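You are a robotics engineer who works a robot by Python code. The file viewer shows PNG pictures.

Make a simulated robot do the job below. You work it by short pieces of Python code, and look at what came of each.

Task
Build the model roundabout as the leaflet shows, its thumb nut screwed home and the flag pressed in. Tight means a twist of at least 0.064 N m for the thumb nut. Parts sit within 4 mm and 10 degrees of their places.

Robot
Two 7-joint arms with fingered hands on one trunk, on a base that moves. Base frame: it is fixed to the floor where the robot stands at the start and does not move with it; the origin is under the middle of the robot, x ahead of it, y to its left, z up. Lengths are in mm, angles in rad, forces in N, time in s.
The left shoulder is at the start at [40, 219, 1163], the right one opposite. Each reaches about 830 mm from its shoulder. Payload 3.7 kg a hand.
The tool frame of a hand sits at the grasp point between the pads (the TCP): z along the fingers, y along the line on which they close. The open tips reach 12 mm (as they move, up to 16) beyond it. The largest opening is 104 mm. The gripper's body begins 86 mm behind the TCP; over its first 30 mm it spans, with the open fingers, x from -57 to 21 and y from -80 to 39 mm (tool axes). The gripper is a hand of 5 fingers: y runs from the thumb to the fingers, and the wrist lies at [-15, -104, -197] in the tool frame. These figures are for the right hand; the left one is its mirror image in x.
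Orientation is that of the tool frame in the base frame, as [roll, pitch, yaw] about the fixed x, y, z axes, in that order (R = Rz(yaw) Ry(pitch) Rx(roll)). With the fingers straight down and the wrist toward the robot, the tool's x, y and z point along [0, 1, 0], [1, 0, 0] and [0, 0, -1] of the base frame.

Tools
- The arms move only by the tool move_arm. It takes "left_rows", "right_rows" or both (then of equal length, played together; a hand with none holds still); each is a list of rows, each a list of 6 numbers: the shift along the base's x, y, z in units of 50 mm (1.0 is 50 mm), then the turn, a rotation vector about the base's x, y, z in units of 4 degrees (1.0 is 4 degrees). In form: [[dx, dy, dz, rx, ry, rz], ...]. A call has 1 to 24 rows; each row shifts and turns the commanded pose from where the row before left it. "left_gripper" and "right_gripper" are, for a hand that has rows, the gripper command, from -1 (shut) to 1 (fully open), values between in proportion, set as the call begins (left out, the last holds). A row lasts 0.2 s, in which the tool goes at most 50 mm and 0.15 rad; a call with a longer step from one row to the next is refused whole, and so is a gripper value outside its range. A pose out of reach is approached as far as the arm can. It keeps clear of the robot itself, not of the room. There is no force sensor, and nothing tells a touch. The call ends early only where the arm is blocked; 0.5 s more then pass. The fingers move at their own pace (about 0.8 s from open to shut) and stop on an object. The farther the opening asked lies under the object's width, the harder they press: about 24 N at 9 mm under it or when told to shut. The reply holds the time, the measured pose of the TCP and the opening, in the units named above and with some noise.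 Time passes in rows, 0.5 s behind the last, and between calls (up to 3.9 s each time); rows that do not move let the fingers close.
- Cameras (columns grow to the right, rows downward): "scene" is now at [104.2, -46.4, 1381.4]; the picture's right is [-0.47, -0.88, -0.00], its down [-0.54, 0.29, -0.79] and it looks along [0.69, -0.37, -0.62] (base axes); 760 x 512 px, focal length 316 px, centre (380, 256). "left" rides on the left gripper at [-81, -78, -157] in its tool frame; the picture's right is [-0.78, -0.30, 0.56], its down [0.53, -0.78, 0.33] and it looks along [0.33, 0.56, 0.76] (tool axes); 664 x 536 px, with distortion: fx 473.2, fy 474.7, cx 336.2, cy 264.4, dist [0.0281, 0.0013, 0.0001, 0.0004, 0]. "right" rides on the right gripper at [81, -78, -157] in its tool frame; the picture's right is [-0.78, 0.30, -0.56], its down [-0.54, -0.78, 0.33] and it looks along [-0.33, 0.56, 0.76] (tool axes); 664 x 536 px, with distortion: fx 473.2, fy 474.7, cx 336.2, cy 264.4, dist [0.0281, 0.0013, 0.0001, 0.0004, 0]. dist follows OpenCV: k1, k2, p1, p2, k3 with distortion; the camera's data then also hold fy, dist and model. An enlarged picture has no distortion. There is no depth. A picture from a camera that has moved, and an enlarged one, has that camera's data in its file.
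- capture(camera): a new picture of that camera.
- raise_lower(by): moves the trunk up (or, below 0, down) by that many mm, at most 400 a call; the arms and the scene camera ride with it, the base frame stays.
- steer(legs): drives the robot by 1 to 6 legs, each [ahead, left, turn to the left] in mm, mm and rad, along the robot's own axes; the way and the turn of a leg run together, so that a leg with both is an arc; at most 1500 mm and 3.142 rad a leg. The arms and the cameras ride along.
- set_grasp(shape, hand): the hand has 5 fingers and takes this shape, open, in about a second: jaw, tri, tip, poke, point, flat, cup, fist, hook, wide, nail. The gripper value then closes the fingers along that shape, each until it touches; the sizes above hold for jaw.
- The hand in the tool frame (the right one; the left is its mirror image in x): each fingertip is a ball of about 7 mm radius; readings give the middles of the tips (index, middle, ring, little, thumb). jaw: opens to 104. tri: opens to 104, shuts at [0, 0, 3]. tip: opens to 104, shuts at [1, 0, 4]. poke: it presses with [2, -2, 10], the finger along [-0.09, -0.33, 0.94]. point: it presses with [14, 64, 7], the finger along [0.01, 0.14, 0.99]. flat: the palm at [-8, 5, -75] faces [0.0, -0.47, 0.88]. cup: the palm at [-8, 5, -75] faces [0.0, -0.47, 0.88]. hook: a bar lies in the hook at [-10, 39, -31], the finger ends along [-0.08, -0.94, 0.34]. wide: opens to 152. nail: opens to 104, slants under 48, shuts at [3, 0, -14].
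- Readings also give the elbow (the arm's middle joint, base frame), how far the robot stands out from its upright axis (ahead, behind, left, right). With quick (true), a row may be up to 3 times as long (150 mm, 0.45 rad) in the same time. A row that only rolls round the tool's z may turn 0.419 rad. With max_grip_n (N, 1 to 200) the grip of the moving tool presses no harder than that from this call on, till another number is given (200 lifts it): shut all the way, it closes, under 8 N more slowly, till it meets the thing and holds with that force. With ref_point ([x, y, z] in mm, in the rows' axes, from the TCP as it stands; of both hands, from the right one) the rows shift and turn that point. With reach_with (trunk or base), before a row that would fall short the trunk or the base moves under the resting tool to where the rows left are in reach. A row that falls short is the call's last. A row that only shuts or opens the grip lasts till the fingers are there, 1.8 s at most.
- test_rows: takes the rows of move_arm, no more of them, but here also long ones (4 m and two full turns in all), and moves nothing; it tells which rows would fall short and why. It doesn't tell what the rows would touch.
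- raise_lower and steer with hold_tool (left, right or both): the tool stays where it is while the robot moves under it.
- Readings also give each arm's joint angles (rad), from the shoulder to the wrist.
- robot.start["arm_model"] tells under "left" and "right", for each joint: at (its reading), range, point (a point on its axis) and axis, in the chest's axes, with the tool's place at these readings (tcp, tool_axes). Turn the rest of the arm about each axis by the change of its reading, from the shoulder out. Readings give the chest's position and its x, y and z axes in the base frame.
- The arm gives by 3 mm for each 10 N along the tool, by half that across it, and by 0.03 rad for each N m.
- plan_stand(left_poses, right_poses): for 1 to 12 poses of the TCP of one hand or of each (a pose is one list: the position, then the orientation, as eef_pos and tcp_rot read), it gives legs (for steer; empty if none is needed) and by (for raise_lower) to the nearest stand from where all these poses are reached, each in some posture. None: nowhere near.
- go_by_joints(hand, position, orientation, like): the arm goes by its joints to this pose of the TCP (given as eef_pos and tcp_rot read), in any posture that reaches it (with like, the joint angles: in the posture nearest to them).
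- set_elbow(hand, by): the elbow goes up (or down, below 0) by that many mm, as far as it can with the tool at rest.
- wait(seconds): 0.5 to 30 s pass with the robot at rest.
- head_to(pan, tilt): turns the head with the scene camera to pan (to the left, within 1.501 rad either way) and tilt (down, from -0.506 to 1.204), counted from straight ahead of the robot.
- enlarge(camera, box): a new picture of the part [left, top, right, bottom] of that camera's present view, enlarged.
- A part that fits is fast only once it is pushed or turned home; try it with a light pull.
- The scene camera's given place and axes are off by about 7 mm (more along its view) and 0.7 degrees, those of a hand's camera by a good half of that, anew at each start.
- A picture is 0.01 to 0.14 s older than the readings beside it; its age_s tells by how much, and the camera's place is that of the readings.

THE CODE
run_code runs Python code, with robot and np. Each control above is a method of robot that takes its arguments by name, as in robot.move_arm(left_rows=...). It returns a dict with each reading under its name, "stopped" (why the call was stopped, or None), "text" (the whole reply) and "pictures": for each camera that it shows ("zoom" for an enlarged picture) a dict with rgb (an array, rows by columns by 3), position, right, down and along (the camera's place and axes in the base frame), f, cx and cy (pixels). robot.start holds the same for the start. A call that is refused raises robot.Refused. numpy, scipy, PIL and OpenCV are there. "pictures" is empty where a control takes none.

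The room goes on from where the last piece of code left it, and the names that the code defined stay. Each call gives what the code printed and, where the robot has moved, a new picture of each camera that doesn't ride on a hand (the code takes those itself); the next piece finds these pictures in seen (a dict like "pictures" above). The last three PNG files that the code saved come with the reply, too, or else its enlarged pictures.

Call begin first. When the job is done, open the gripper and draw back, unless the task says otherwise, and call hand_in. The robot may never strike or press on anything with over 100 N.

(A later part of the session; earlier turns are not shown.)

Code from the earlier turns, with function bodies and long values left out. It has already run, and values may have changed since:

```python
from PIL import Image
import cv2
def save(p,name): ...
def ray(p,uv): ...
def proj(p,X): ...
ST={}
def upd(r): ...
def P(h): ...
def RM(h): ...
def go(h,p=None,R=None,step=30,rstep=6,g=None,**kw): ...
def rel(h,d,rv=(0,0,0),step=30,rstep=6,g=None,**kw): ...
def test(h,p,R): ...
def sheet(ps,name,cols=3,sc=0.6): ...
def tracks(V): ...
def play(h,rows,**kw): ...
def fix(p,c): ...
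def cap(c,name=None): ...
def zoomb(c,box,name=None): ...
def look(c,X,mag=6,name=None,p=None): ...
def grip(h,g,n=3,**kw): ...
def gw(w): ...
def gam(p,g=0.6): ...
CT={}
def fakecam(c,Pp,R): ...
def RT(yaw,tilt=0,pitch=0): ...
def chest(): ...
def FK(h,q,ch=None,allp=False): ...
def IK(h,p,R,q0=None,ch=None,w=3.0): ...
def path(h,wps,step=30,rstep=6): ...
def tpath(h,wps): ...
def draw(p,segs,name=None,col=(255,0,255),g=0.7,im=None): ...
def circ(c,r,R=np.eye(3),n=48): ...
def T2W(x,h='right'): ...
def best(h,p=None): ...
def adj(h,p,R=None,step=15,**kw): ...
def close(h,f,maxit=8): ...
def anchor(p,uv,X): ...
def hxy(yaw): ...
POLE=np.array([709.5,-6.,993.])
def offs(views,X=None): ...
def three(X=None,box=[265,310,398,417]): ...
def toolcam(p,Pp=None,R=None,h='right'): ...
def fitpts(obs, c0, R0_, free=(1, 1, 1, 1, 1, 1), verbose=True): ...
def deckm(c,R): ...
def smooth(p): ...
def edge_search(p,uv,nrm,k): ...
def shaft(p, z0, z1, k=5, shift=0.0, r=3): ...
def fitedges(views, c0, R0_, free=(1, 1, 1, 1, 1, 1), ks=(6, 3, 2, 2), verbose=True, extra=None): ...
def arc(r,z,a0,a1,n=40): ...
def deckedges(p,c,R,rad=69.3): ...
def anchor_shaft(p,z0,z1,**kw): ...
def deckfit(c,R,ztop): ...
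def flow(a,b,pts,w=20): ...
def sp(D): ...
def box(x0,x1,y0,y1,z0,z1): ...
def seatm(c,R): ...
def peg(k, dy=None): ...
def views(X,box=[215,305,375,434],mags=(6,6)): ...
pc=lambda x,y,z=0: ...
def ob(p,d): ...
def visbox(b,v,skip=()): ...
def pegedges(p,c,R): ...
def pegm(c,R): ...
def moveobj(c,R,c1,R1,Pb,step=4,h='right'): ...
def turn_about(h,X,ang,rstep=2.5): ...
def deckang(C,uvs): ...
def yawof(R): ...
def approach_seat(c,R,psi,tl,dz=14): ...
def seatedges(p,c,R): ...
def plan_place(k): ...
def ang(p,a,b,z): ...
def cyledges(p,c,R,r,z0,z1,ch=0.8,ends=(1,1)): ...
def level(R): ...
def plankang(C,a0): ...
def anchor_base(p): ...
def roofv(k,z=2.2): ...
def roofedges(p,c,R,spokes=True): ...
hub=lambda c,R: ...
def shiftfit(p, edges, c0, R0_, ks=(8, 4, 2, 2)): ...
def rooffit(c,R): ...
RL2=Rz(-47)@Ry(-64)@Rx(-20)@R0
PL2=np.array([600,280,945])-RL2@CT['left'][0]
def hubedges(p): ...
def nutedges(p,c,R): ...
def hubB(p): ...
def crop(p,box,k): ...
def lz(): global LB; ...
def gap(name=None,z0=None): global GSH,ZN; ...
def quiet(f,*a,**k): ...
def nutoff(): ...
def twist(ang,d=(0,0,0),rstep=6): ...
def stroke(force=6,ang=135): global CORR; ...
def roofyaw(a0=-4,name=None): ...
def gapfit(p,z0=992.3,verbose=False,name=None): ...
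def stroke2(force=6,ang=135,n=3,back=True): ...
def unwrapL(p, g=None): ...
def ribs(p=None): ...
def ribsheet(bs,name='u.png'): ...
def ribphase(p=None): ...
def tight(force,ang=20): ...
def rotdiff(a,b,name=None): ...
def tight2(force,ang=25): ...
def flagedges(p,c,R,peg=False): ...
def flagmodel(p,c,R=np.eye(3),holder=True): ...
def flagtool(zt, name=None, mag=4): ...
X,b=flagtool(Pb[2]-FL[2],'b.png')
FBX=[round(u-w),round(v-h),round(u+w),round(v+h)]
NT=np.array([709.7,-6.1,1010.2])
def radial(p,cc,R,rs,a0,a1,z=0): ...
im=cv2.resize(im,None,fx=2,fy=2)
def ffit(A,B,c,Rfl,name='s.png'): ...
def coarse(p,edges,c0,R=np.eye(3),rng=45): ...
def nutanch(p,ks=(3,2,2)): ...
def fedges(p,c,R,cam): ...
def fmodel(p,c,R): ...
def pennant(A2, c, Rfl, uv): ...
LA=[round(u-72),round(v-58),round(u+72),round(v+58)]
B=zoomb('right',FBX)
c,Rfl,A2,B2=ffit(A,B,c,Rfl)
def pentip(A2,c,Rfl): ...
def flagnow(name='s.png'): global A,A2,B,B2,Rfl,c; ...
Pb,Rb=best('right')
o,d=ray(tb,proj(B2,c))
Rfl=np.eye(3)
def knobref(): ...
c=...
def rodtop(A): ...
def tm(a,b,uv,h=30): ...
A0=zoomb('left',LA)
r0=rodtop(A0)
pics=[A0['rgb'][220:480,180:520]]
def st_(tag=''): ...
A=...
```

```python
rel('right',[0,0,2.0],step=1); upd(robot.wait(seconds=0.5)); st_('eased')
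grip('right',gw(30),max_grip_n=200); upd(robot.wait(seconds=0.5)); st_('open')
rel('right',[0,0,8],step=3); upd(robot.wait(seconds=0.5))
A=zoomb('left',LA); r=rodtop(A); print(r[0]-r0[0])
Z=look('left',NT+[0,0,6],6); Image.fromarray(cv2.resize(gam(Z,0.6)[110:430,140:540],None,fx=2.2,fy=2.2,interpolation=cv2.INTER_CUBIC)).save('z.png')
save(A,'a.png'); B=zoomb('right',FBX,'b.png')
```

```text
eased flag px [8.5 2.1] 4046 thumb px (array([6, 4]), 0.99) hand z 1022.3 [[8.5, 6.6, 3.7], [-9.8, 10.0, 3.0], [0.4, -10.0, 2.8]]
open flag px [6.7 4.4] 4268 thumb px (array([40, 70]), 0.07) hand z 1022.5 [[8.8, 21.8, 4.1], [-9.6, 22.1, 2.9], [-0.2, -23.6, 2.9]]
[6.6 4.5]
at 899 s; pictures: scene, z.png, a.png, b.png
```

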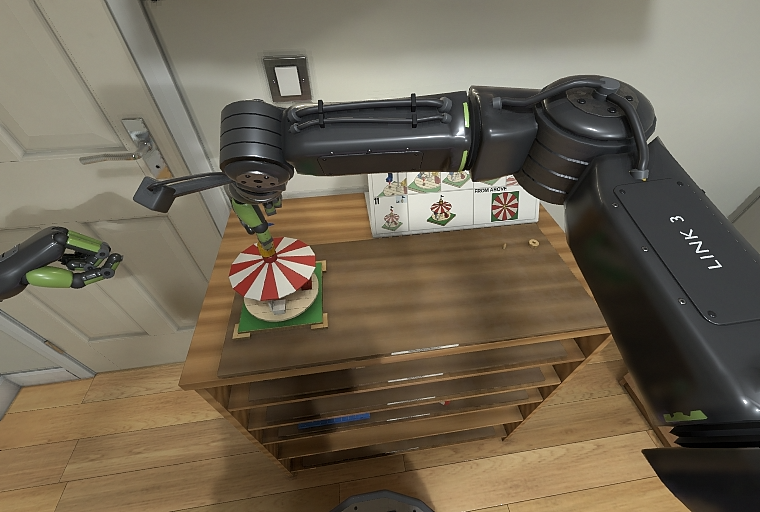

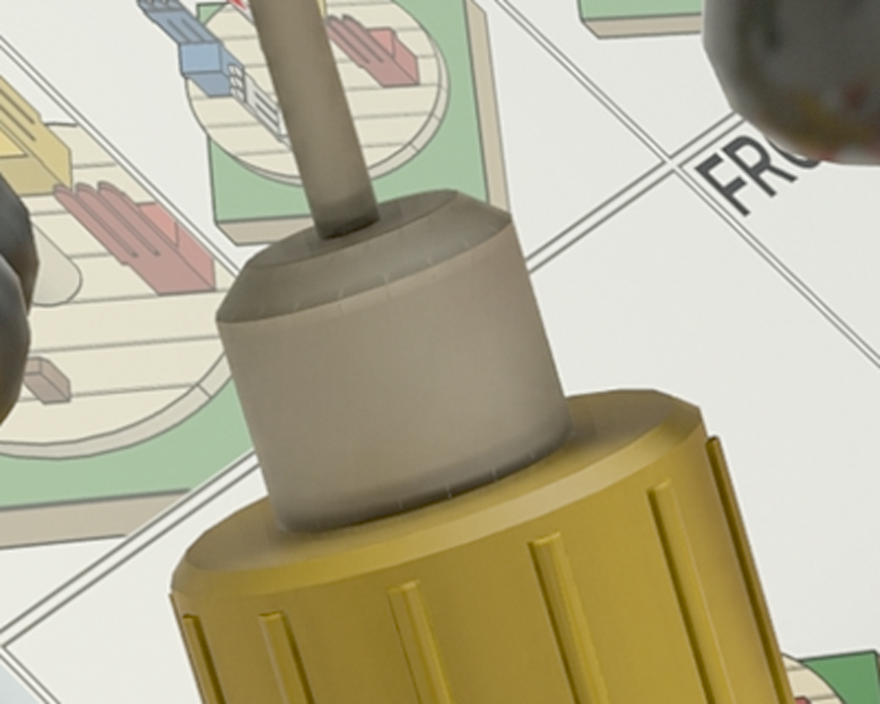

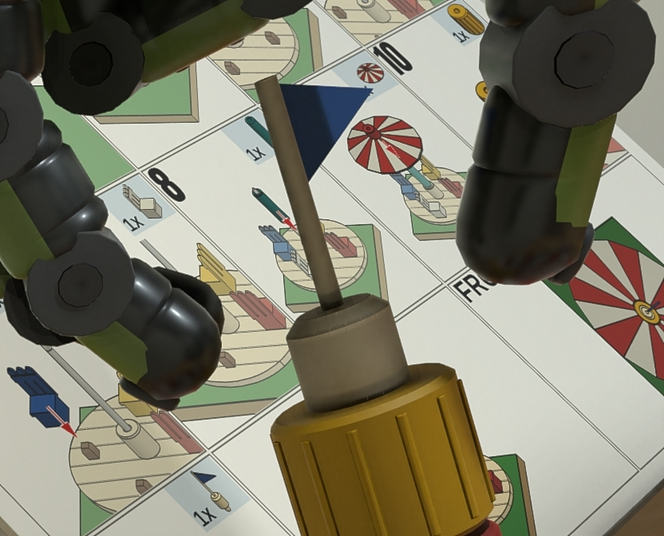

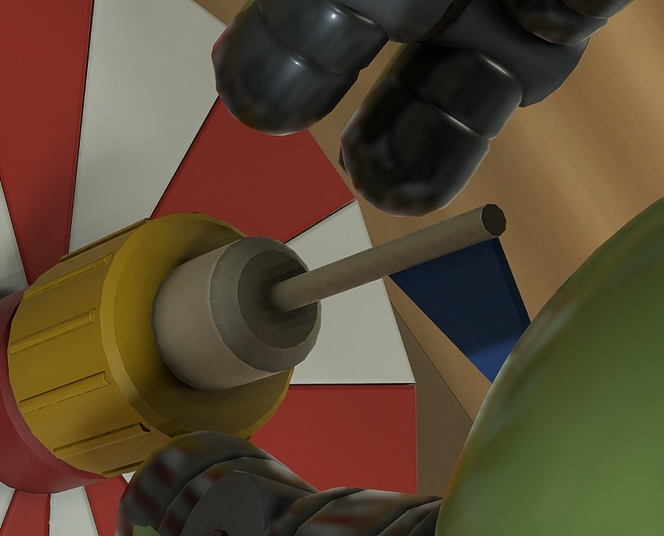

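```python
PLa,RLa=best('left'); print(PLa)
print(test('left',P('left')+[0,0,-64],RM('left'))[:200])
rel('left',[0,0,-64],step=15); upd(robot.wait(seconds=0.7))
Z=look('left',NT+[0,0,4],6); print(Z['position'])
def zshow(Z,name='z.png',X=None,k=2.4):
    u,v=proj(Z,NT+[0,0,2] if X is None else X).astype(int); u=int(np.clip(u,190,664-190)); v=int(np.clip(v,150,536-150))
    im=cv2.resize(gam(Z,0.6)[v-150:v+150,u-190:u+190],None,fx=k,fy=k,interpolation=cv2.INTER_CUBIC)
    if name: Image.fromarray(im).save(name)
    return im
zshow(Z); Z0=Z
```

```text
[ 725.8  206.9 1002.9]
every row is in reach
left fingertips at the last pose, as now bent (base frame): [[707.0, 247.0, 977.0], [718.0, 255.0, 972.0], [729.0, 266.0, 971.0], [739.0, 276.0, 970.0], [715.0, 201.0, 970.0]]
[ 593.9  315.8 1016. ]
at 901 s; pictures: scene, z.png
```

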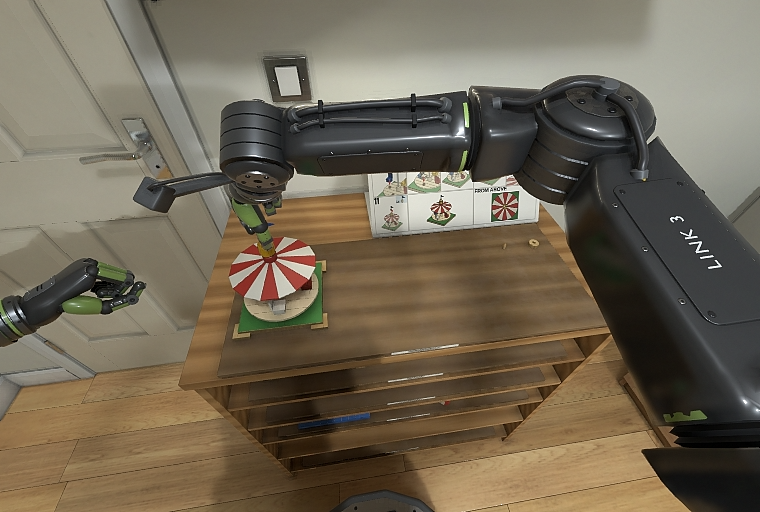

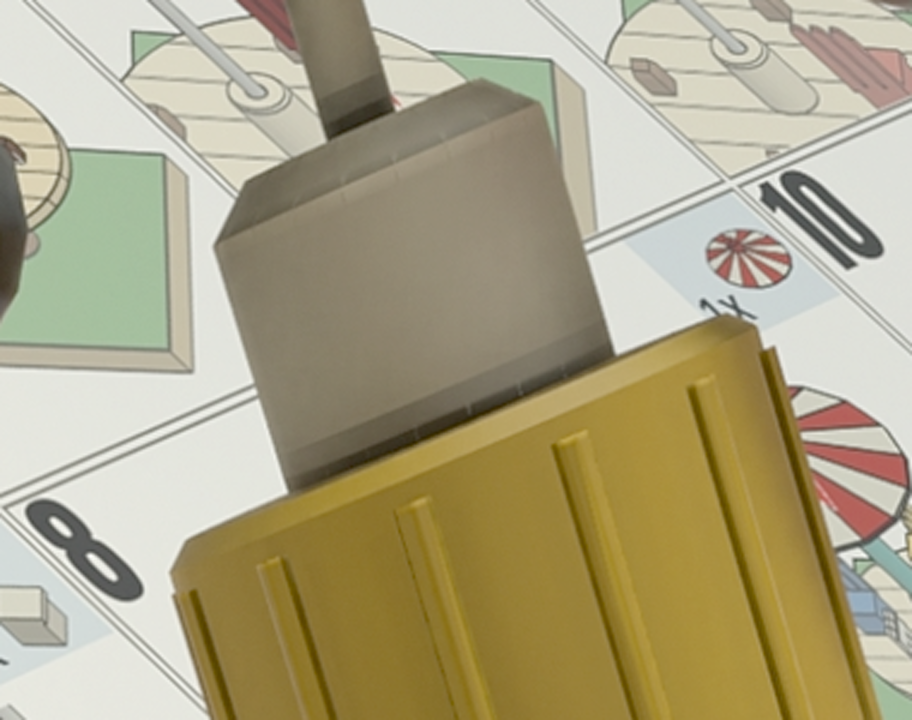

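```python
def knobtool():
    Pb,Rb=best('right'); B=zoomb('right',FBX); t=toolcam(B); c0=Rb.T@(NT+[0,0,12]-Pb); Rt=Rb.T
    e=fedges(t,c0,Rt,'right'); q=quiet(coarse,t,e,c0,Rt,40); q=quiet(shiftfit,q,e,c0,Rt,ks=(3,2,2))
    o,d=ray(t,proj(q,c0)); X=o+d*(c0[2]-o[2])/d[2]; return X,Pb,Rb,draw(t,fmodel(t,X,Rt))
LZ=None
u,v=proj(cap('left'),NT+[0,0,16]); LZ=[round(u-66),round(v-53),round(u+66),round(v+53)]
L0=zoomb('left',LZ)
X,Pb,Rb,im=knobtool(); print(X,Pb)
d=Rb@(X-[-0.6,0.6,2.2]); rel('right',d,step=2); grip('right',gw(20),max_grip_n=200); upd(robot.wait(seconds=0.5))
X,Pb,Rb,im=knobtool(); print(X,Pb); Image.fromarray(im).save('b.png')
L1=zoomb('left',LZ,'a.png')
```

```text
Traceback (most recent call last):
  File "code197", line 7, in <module>
    L0=zoomb('left',LZ)
  File "code17", line 14, in zoomb
    p=fix(robot.enlarge(camera=c,box=[float(b) for b in box])['pictures']['zoom'],c)
          ~~~~~~~~~~~~~^^^^^^^^^^^^^^^^^^^^^^^^^^^^^^^^^^^^^^
Refused: -10.0 is not a number from 0 to 536
at 901 s; pictures: none, as the robot has not moved
```

```python
rel('left',[0,0,12],step=12); upd(robot.wait(seconds=0.7))
u,v=proj(cap('left'),NT+[0,0,16]); print(u,v); v=max(v,53); LZ=[round(u-66),round(v-53),round(u+66),round(v+53)]
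L0=zoomb('left',LZ)
X,Pb,Rb,im=knobtool(); print(X,Pb)
d=Rb@(X-[-0.6,0.6,2.2]); print(d); rel('right',d,step=2); grip('right',gw(20),max_grip_n=200); upd(robot.wait(seconds=0.5))
X,Pb,Rb,im=knobtool(); print(X,Pb); Image.fromarray(im).save('b.png')
L1=zoomb('left',LZ,'a.png')
```

```text
520.9233753735193 65.55305710719358
[-2.1  0.6  7.6] [ 710.1   -3.9 1029.8]
[ 0.7 -1.4 -5.3]
[-0.6  0.7  2. ] [ 710.7   -5.1 1024.3]
at 905 s; pictures: scene, b.png, a.png
```

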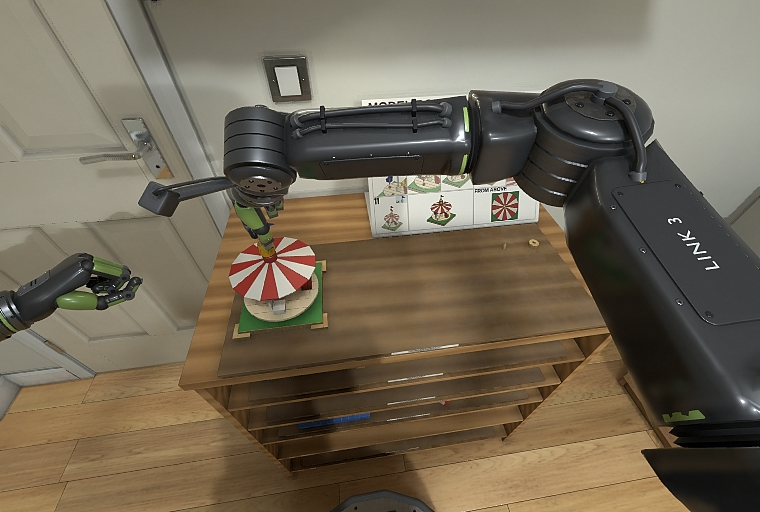

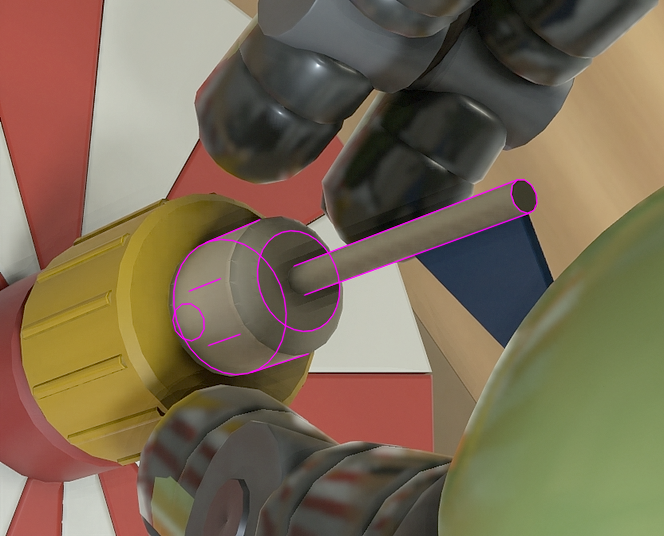

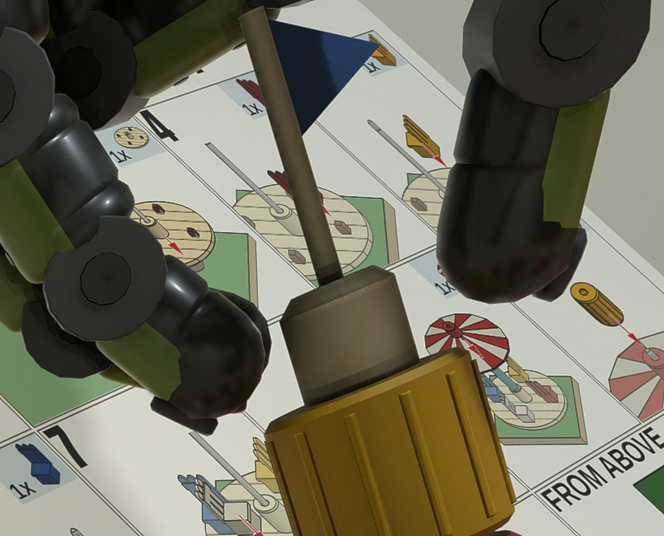

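```python
Ls=[L1]
close('right',10); upd(robot.wait(seconds=1)); Ls.append(zoomb('left',LZ)); z0=best('right')[0][2]; print(z0)
for k in range(4):
    rel('right',[0,0,-1.1],step=0.55); upd(robot.wait(seconds=0.5)); L=zoomb('left',LZ); Ls.append(L)
    print(k,'hand z',best('right')[0],'pennant',tm(L1,L,(300,65),45),'nut',tm(L1,L,(400,460),45),[ST['right_fingertips'][i] for i in(0,1,4)])
sheet(Ls,'s.png',cols=3,sc=0.75)
```

```text
grip 4.9 tips [9.2, 7.7, 4.7] [-9.3, 8.8, 3.3] [-0.2, -11.0, 2.7]
1024.030644104834
0 hand z [ 710.8   -4.8 1023.7] pennant (array([3, 2]), 0.99) nut (array([4, 0]), 0.99) [[9.2, 7.7, 4.7], [-9.3, 8.8, 3.3], [-0.2, -11.0, 2.7]]
1 hand z [ 710.1   -4.8 1023.8] pennant (array([3, 2]), 0.98) nut (array([4, 3]), 0.99) [[10.7, 7.9, 3.8], [-9.4, 9.1, 3.8], [-0.6, -10.7, 3.6]]
2 hand z [ 710.    -4.3 1023.3] pennant (array([2, 4]), 0.98) nut (array([4, 7]), 0.99) [[8.3, 8.0, 5.5], [-9.4, 9.1, 3.8], [-0.6, -10.7, 3.6]]
3 hand z [ 710.7   -4.4 1023.4] pennant (array([3, 3]), 0.98) nut (array([3, 3]), 0.99) [[8.3, 8.0, 5.5], [-9.4, 9.1, 3.8], [-0.6, -10.7, 3.6]]
at 913 s; pictures: scene, s.png
```

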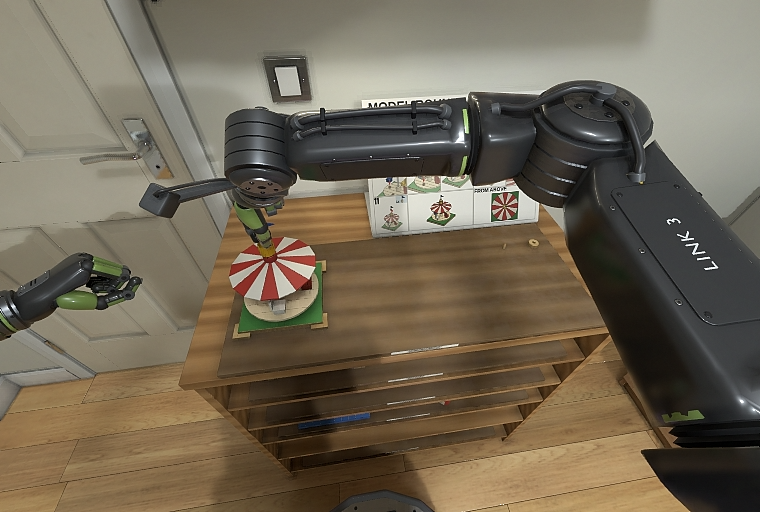

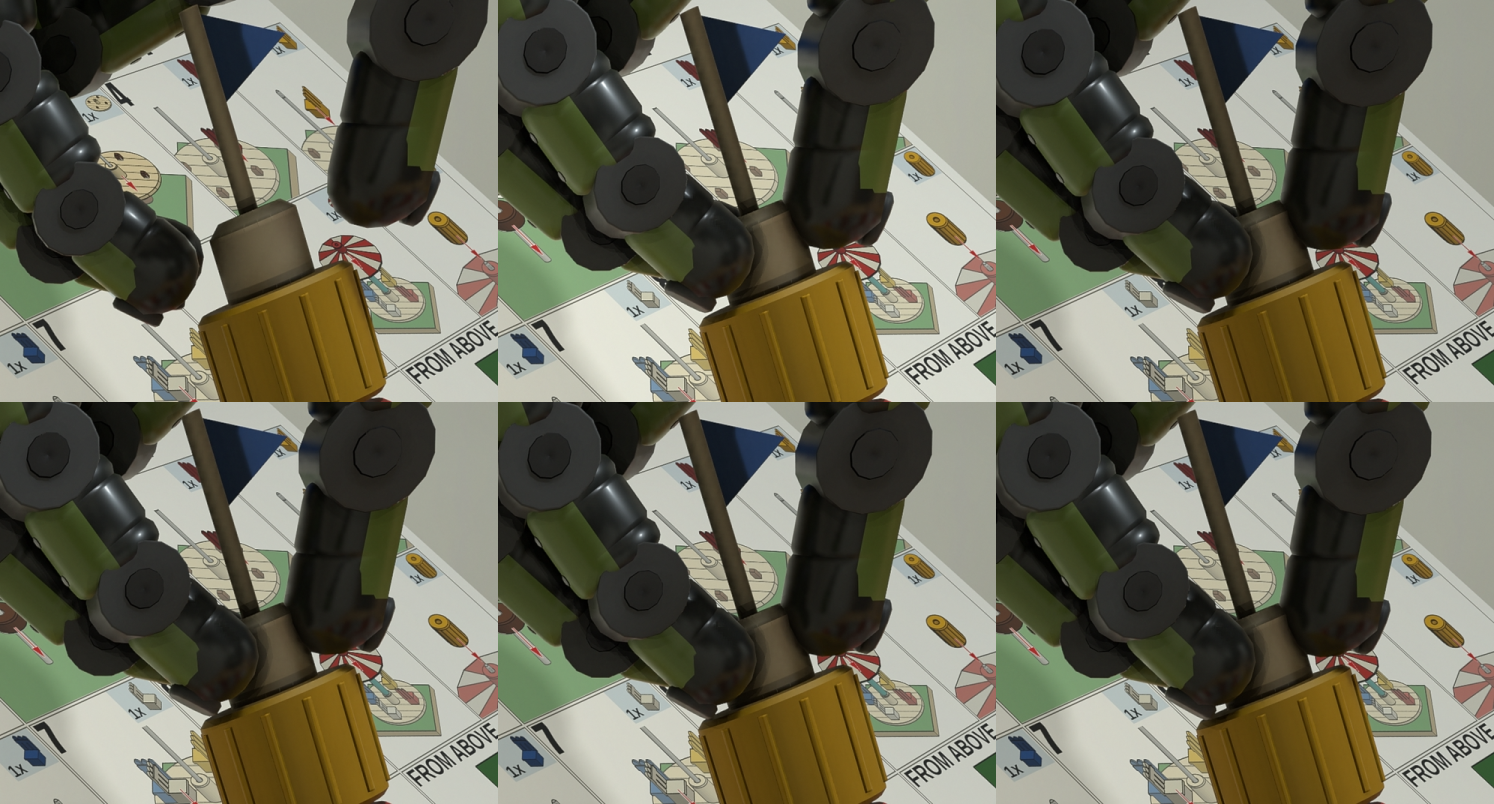

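```python
Ls=[Ls[-1]]
rel('right',[0,0,4.0],step=1); upd(robot.wait(seconds=0.5)); L=zoomb('left',LZ); Ls.append(L)
print('neutral',best('right')[0],'pennant',tm(L1,L,(300,65),45),'nut',tm(L1,L,(455,385),35))
for k in range(3):
    rel('right',[0,0,0.9],step=0.45); upd(robot.wait(seconds=0.5)); L=zoomb('left',LZ); Ls.append(L)
    pe=tm(L1,L,(300,65),45); nu=tm(L1,L,(455,385),35)
    print(k,'hand z',best('right')[0],'pennant',pe,'nut',nu,[ST['right_fingertips'][i] for i in(0,1,4)])
    if pe[0][1]<-6: break
sheet(Ls,'s.png',cols=3,sc=0.75)
```

```text
neutral [ 710.2   -4.5 1023.8] pennant (array([5, 2]), 0.98) nut (array([5, 1]), 0.76)
0 hand z [ 710.2   -4.9 1023.6] pennant (array([4, 2]), 0.98) nut (array([4, 1]), 0.75) [[8.3, 8.0, 5.5], [-9.4, 9.1, 3.8], [-0.6, -10.7, 3.6]]
1 hand z [ 711.5   -5.  1025.5] pennant (array([-1, -4]), 0.97) nut (array([ 1, -5]), 0.63) [[9.5, 8.4, 3.9], [-9.4, 9.1, 3.8], [-0.6, -10.7, 3.6]]
2 hand z [ 711.8   -5.1 1025.9] pennant (array([-5, -9]), 0.96) nut (array([1, 0]), 0.62) [[9.5, 8.4, 3.9], [-9.4, 9.1, 3.8], [-0.6, -10.7, 3.6]]
at 918 s; pictures: scene, s.png
```

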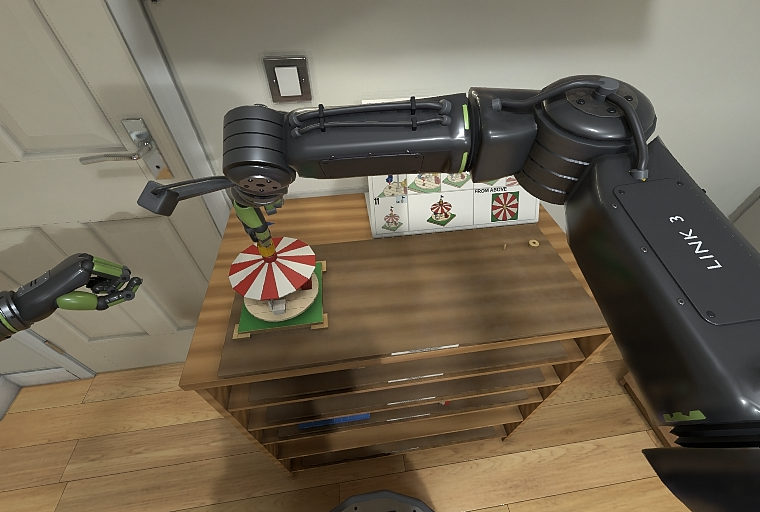

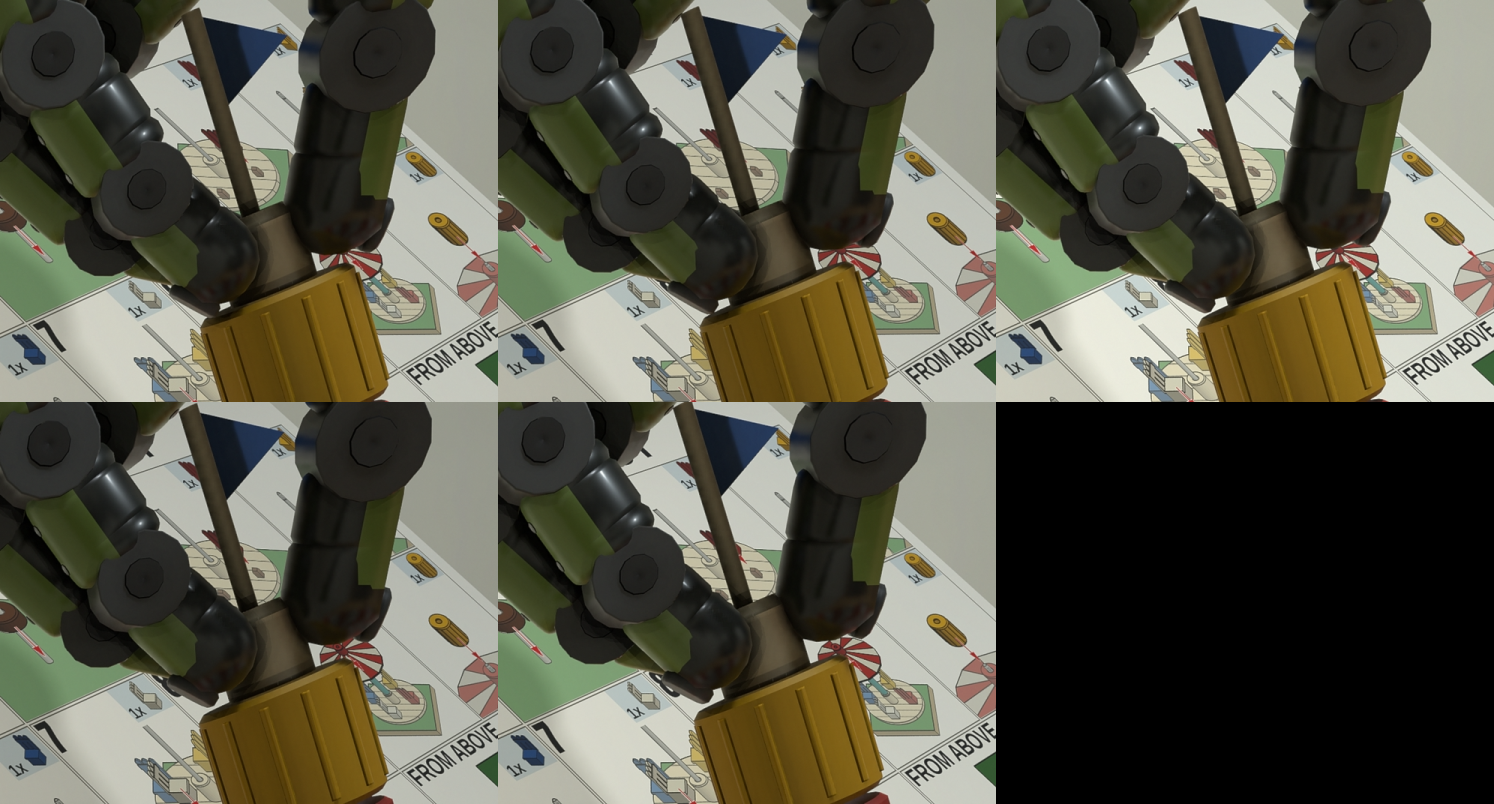

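```python
zz=[cv2.resize(gam(x,0.6)[310:450,260:500],None,fx=3,fy=3,interpolation=cv2.INTER_CUBIC) for x in(Ls[1],Ls[-1])]
rel('right',[0,0,-3.2],step=0.6); upd(robot.wait(seconds=0.5))
grip('right',gw(36),max_grip_n=200); upd(robot.wait(seconds=0.5))
L=zoomb('left',LZ); zz.append(cv2.resize(gam(L,0.6)[310:450,260:500],None,fx=3,fy=3,interpolation=cv2.INTER_CUBIC))
zz.append(cv2.resize(gam(L1,0.6)[310:450,260:500],None,fx=3,fy=3,interpolation=cv2.INTER_CUBIC))
sheet(zz,'z.png',cols=2,sc=1)
print('pennant',tm(L1,L,(300,65),45),'nut',tm(L1,L,(455,385),35))
rel('right',[0,0,75],step=8); upd(robot.wait(seconds=0.5))
B=look('right',NT+[0,0,0],1.6,'b.png')
```

```text
pennant (array([6, 1]), 0.98) nut (array([6, 1]), 0.75)
at 925 s; pictures: scene, z.png, b.png
```

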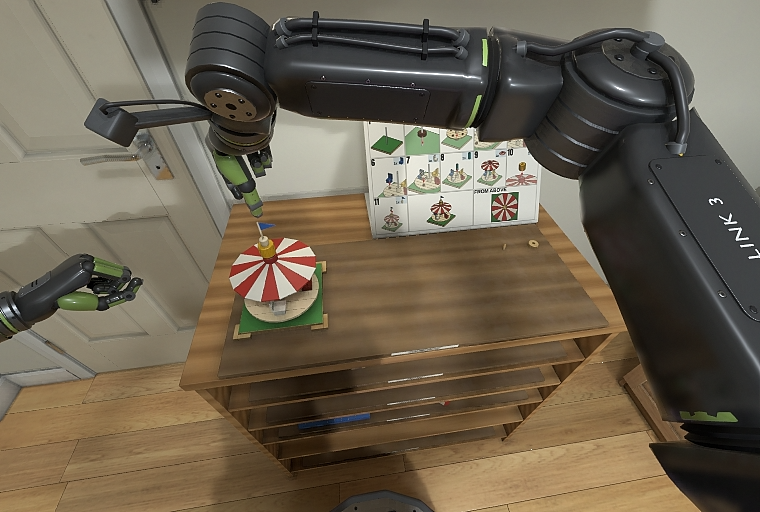

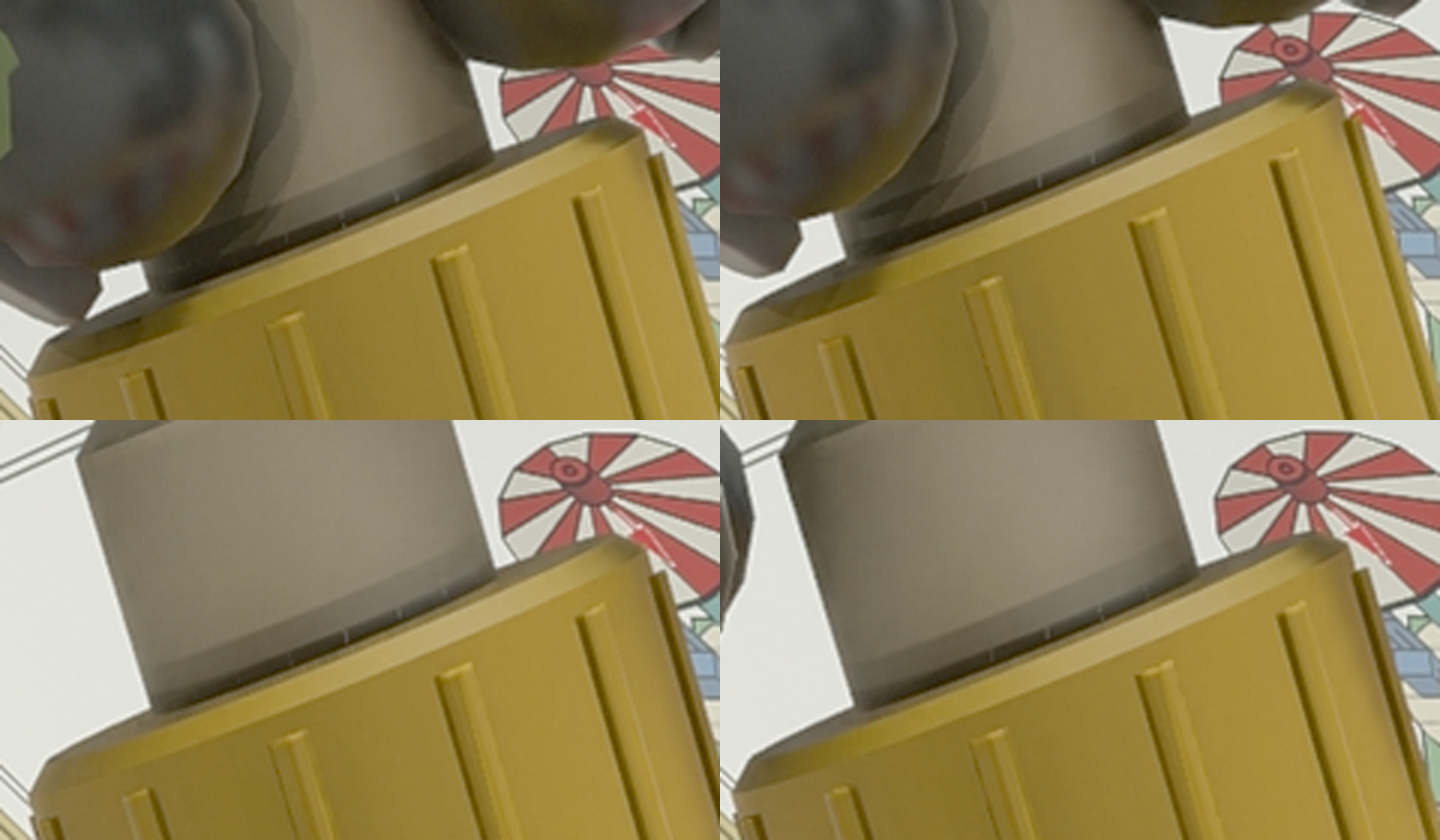

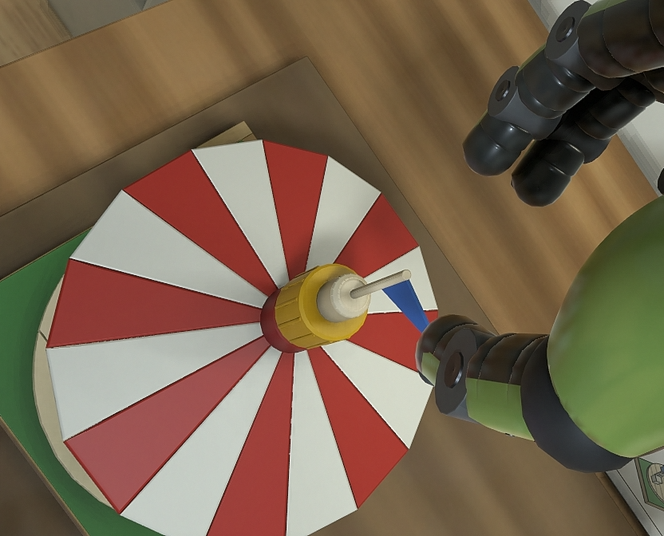

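```python
go('right',[600,-300,1100],RT(10,0),step=30)
upd(robot.wait(seconds=0.5))
print('roof',roofyaw(-8))
C=anchor_base(look('scene',POLE+[0,0,-90],4.5)); print('deck',plankang(C,-99))
C=look('scene',POLE+[0,0,-30],3.2,'c.png')
print(PL2,P('left'))
print(test('left',PL2,RL2)[:200])
go('left',PL2,RL2,step=15); upd(robot.wait(seconds=0.7))
A=look('left',np.array([710,-6,925.]),2.2,'a.png')
A=look('left',np.array([710,-6,905.]),3.5,'a2.png')
```

```text
roof (array([709.3,  -6.2, 953. ]), array([-0. , -0. , -7.7]))
centre [710.   -6.3 873. ] tilt [0. 0.] yaw -8.6 inl 0.89 372
deck [-4.35, -97.75, 0.2, 1.0]
[741.7 158.  933.6] [724.9 206.4 951.9]
every row is in reach
left fingertips at the last pose, as now bent (base frame): [[716.0, 206.0, 953.0], [729.0, 213.0, 949.0], [740.0, 224.0, 947.0], [751.0, 233.0, 946.0], [724.0, 160.0, 960.0]]
at 930 s; pictures: scene, c.png, a.png, a2.png
```

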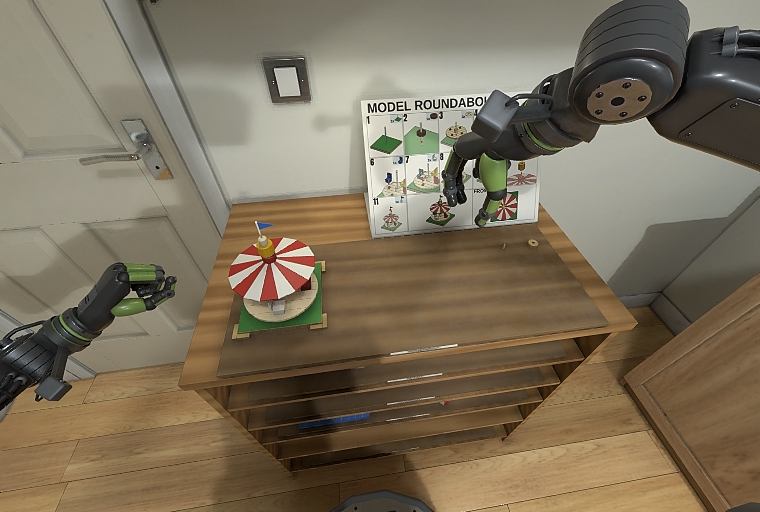

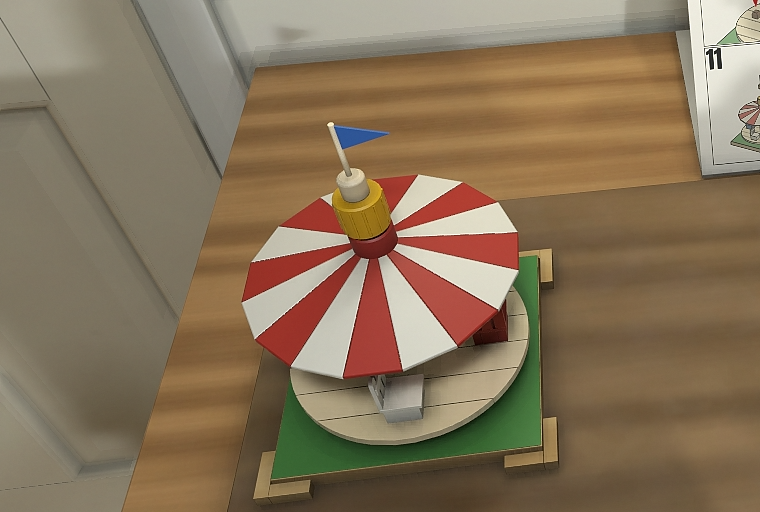

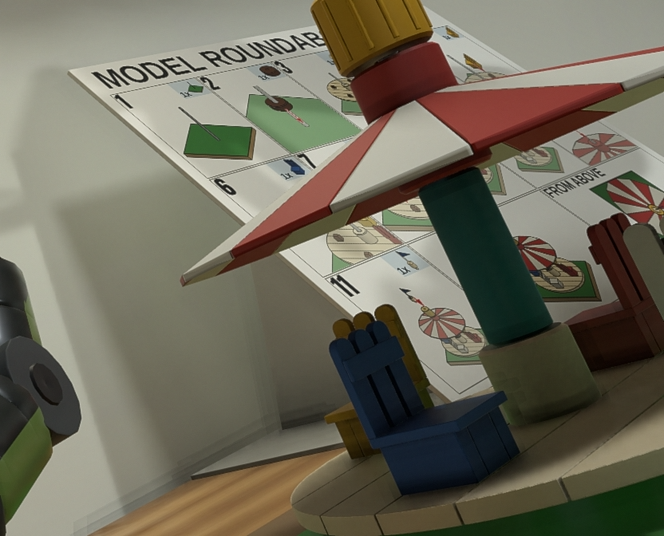

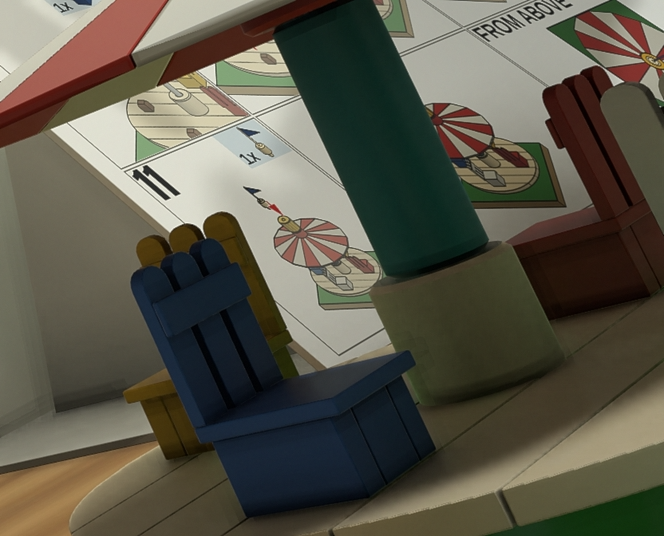

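```python
A=look('left',np.array([668,2,905.]),3.0,'a.png')
p=cap('left'); dz=987.6-p['position'][2]; print(p['position'],dz)
rel('left',[0,0,dz],step=12); upd(robot.wait(seconds=0.7))
X=np.array([709.7,-6.1,987.5]); Z=look('left',X,6); print(Z['position']); zshow(Z,'z.png',X,2.4)
C=look('scene',NT+[0,0,10],6); C2,_=quiet(nutanch,C)
ck=NT+[0,0,12]; uv=pentip(C2,ck,np.eye(3)) if False else None
im=C['rgb'].astype(float); r,g_,b=im[...,0],im[...,1],im[...,2]; ys,xs=np.nonzero((b>1.6*r+10)&(b>1.25*g_)); i=xs.argmax(); uv=np.array([xs[i]+2.,ys[i]+.5]); print(uv,pennant(C2,ck,np.eye(3),uv))
zoomb('scene',[365,150,545,245],'l.png')
```

```text
[598.5 279.7 942.2] 45.41918994052946
[599.5 278.4 988.5]
[451.  167.5] (np.float64(-98.80000000000177), np.float64(14.368491059176392))
at 932 s; pictures: scene, a.png, z.png, l.png
```

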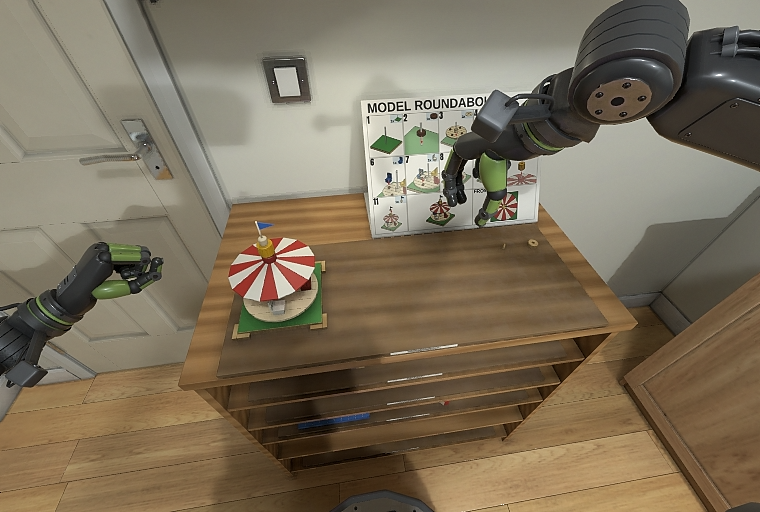

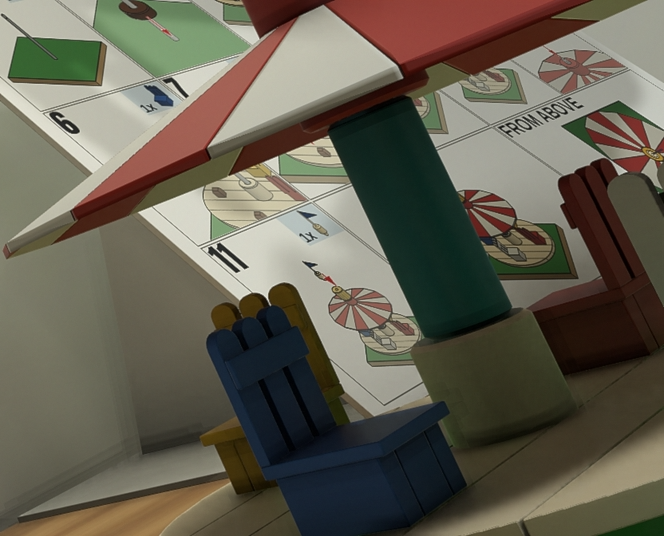

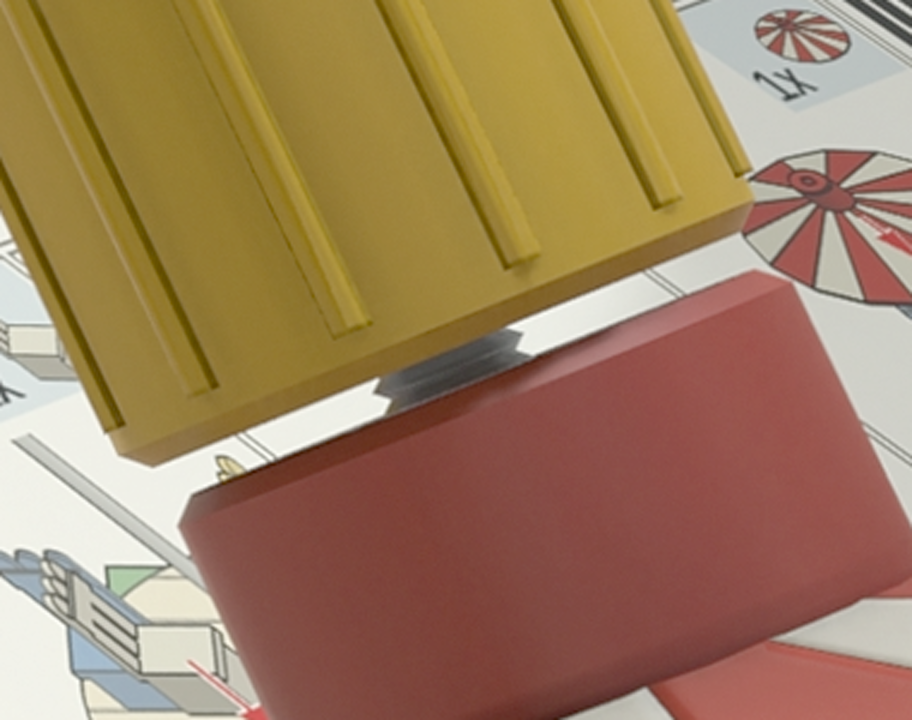

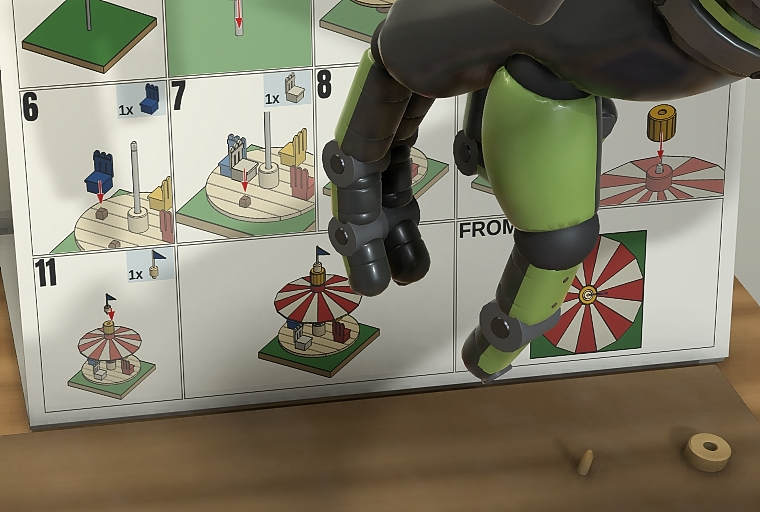

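```python
def leafpt(p,uv):
    o,d=ray(p,uv); n=np.array([1,-0.155,-0.589]); p0=np.array([836.5,-250,861.]); t=((p0-o)@n)/(d@n); return o+t*d
S_=cap('scene')
Xf=leafpt(S_,(440,203)); X11=leafpt(S_,(391,214)); X10=leafpt(S_,(521,175)); print(Xf,X11,X10)
# aim the right camera at the final picture from about 260 mm
def campose(Xt,cpos,h='right'):
    al=Xt-cpos; al/=np.linalg.norm(al); return al
Rn=RM('right'); cp,cR=CT['right']
best_=[]
for psi in range(-20,100,10):
  for tl in(-20,0,20):
    for pit in(0,-15,15):
        R=RT(psi,tl,pit); al=(R@cR)[:,2]; n=np.array([1,-0.155,-0.589]); n/=np.linalg.norm(n)
        best_.append((np.degrees(np.arccos(al@n)),psi,tl,pit))
best_.sort(); print([tuple(np.round(b,1).tolist()) for b in best_[:10]])
```

```text
[ 844.8 -394.1  913.1] [ 855.3 -274.8  899.5] [ 838.9 -596.7  956.2]
[(5.1, 30.0, -20.0, -15.0), (6.9, 20.0, 0.0, -15.0), (6.9, 40.0, -20.0, 0.0), (7.2, 20.0, -20.0, -15.0), (7.9, 10.0, 0.0, -15.0), (9.0, 30.0, -20.0, 0.0), (12.0, 0.0, 20.0, -15.0), (12.3, 50.0, -20.0, 0.0), (12.5, 40.0, -20.0, -15.0), (13.1, 30.0, 0.0, -15.0)]
at 932 s; pictures: none, as the robot has not moved
```

```python
Rv=RT(20,0,-15); Rc=Rv@cR
def posefor(Xt,dist=300,uv=(200,200)):
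    d=Rc@np.array([(uv[0]-336)/473,(uv[1]-264)/473,1.]); d/=np.linalg.norm(d); return Xt-dist*d-Rv@cp
Pv=posefor(Xf,290); print(Pv,'leaflet x there',836.5+0.155*(Pv[1]+250)+0.589*(Pv[2]-861))
t=test('right',Pv,Rv); print(t[:400])
if t.startswith('every') and Pv[2]>905:
    go('right',Pv+[-30,0,40],Rv,step=25); go('right',Pv,Rv,step=15); upd(robot.wait(seconds=0.7))
    p=cap('right','b.png'); LF=look('right',Xf+[0,0,8],4.5,'l.png'); L11=look('right',X11+[0,0,8],5,'l2.png')
```

```text
[ 770.7 -493.2  978.8] leaflet x there 868.1883050629381
every row is in reach
right fingertips at the last pose, as now bent (base frame): [[792.0, -478.0, 980.0], [798.0, -494.0, 980.0], [760.0, -525.0, 1028.0], [760.0, -537.0, 1034.0], [748.0, -503.0, 967.0]]
at 937 s; pictures: scene, b.png, l.png, l2.png
```

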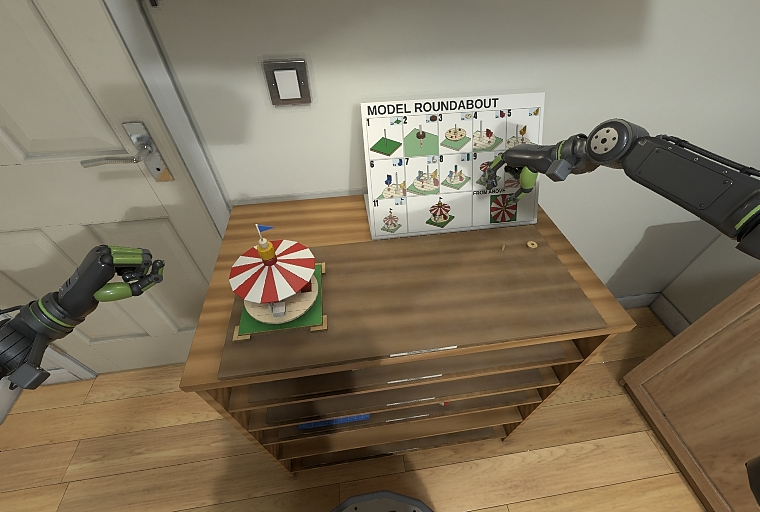

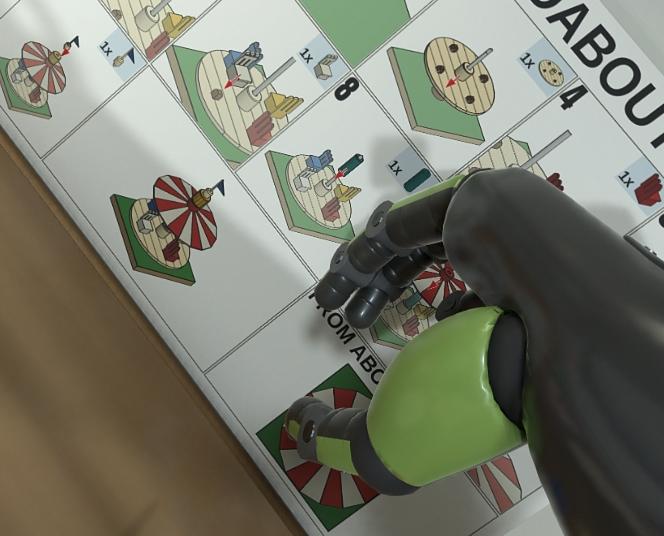

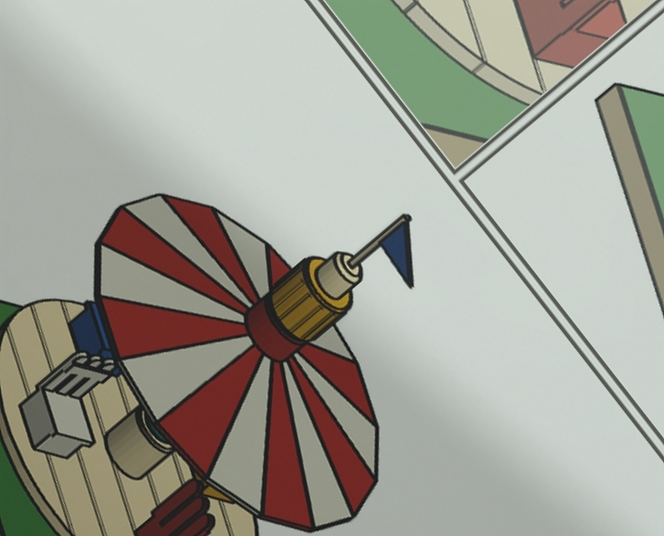

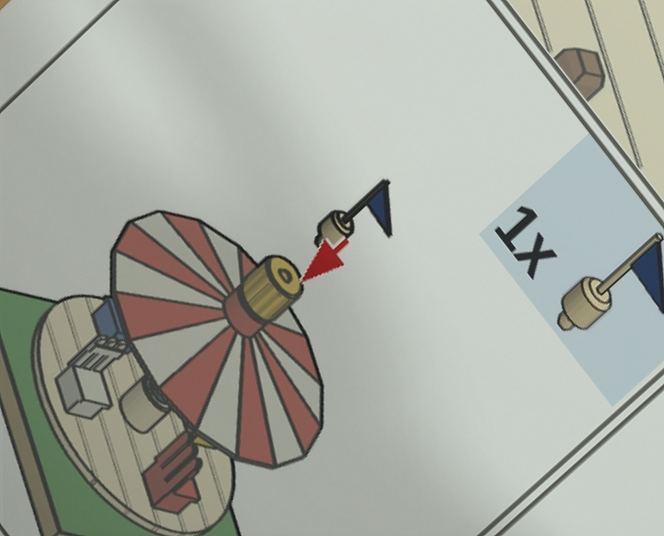

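```python
nL=np.array([1,-0.155,-0.589]); nL/=np.linalg.norm(nL); eu=np.array([-0.155,-1,0.]); eu/=np.linalg.norm(eu); ev=np.cross(nL,eu); ev*=np.sign(ev[2])
def rectify(p,X0,w,h,s):
    U,V=np.meshgrid((np.arange(int(w*s))+.5)/s-w/2,h/2-(np.arange(int(h*s))+.5)/s); X=X0+U[...,None]*eu+V[...,None]*ev
    uv=(proj(p,X.reshape(-1,3))-0.5).reshape(U.shape+(2,)).astype(np.float32); return cv2.remap(gam(p,0.6),uv[...,0],uv[...,1],cv2.INTER_CUBIC)
p=cap('right')
W1=zoomb('right',[95,155,250,290]); W2=zoomb('right',[145,155,255,244])
X0=leafpt(p,(168,228)); I1=rectify(W1,X0,80,80,11); Image.fromarray(I1).save('l.png')
X1=leafpt(p,(202,199)); I2=rectify(W2,X1,28,36,26); Image.fromarray(I2).save('l2.png')
print((X1-X0)@eu,(X1-X0)@ev)
```

```text
-0.2762148761995695 26.737023035110983
at 937 s; pictures: l.png, l2.png
```

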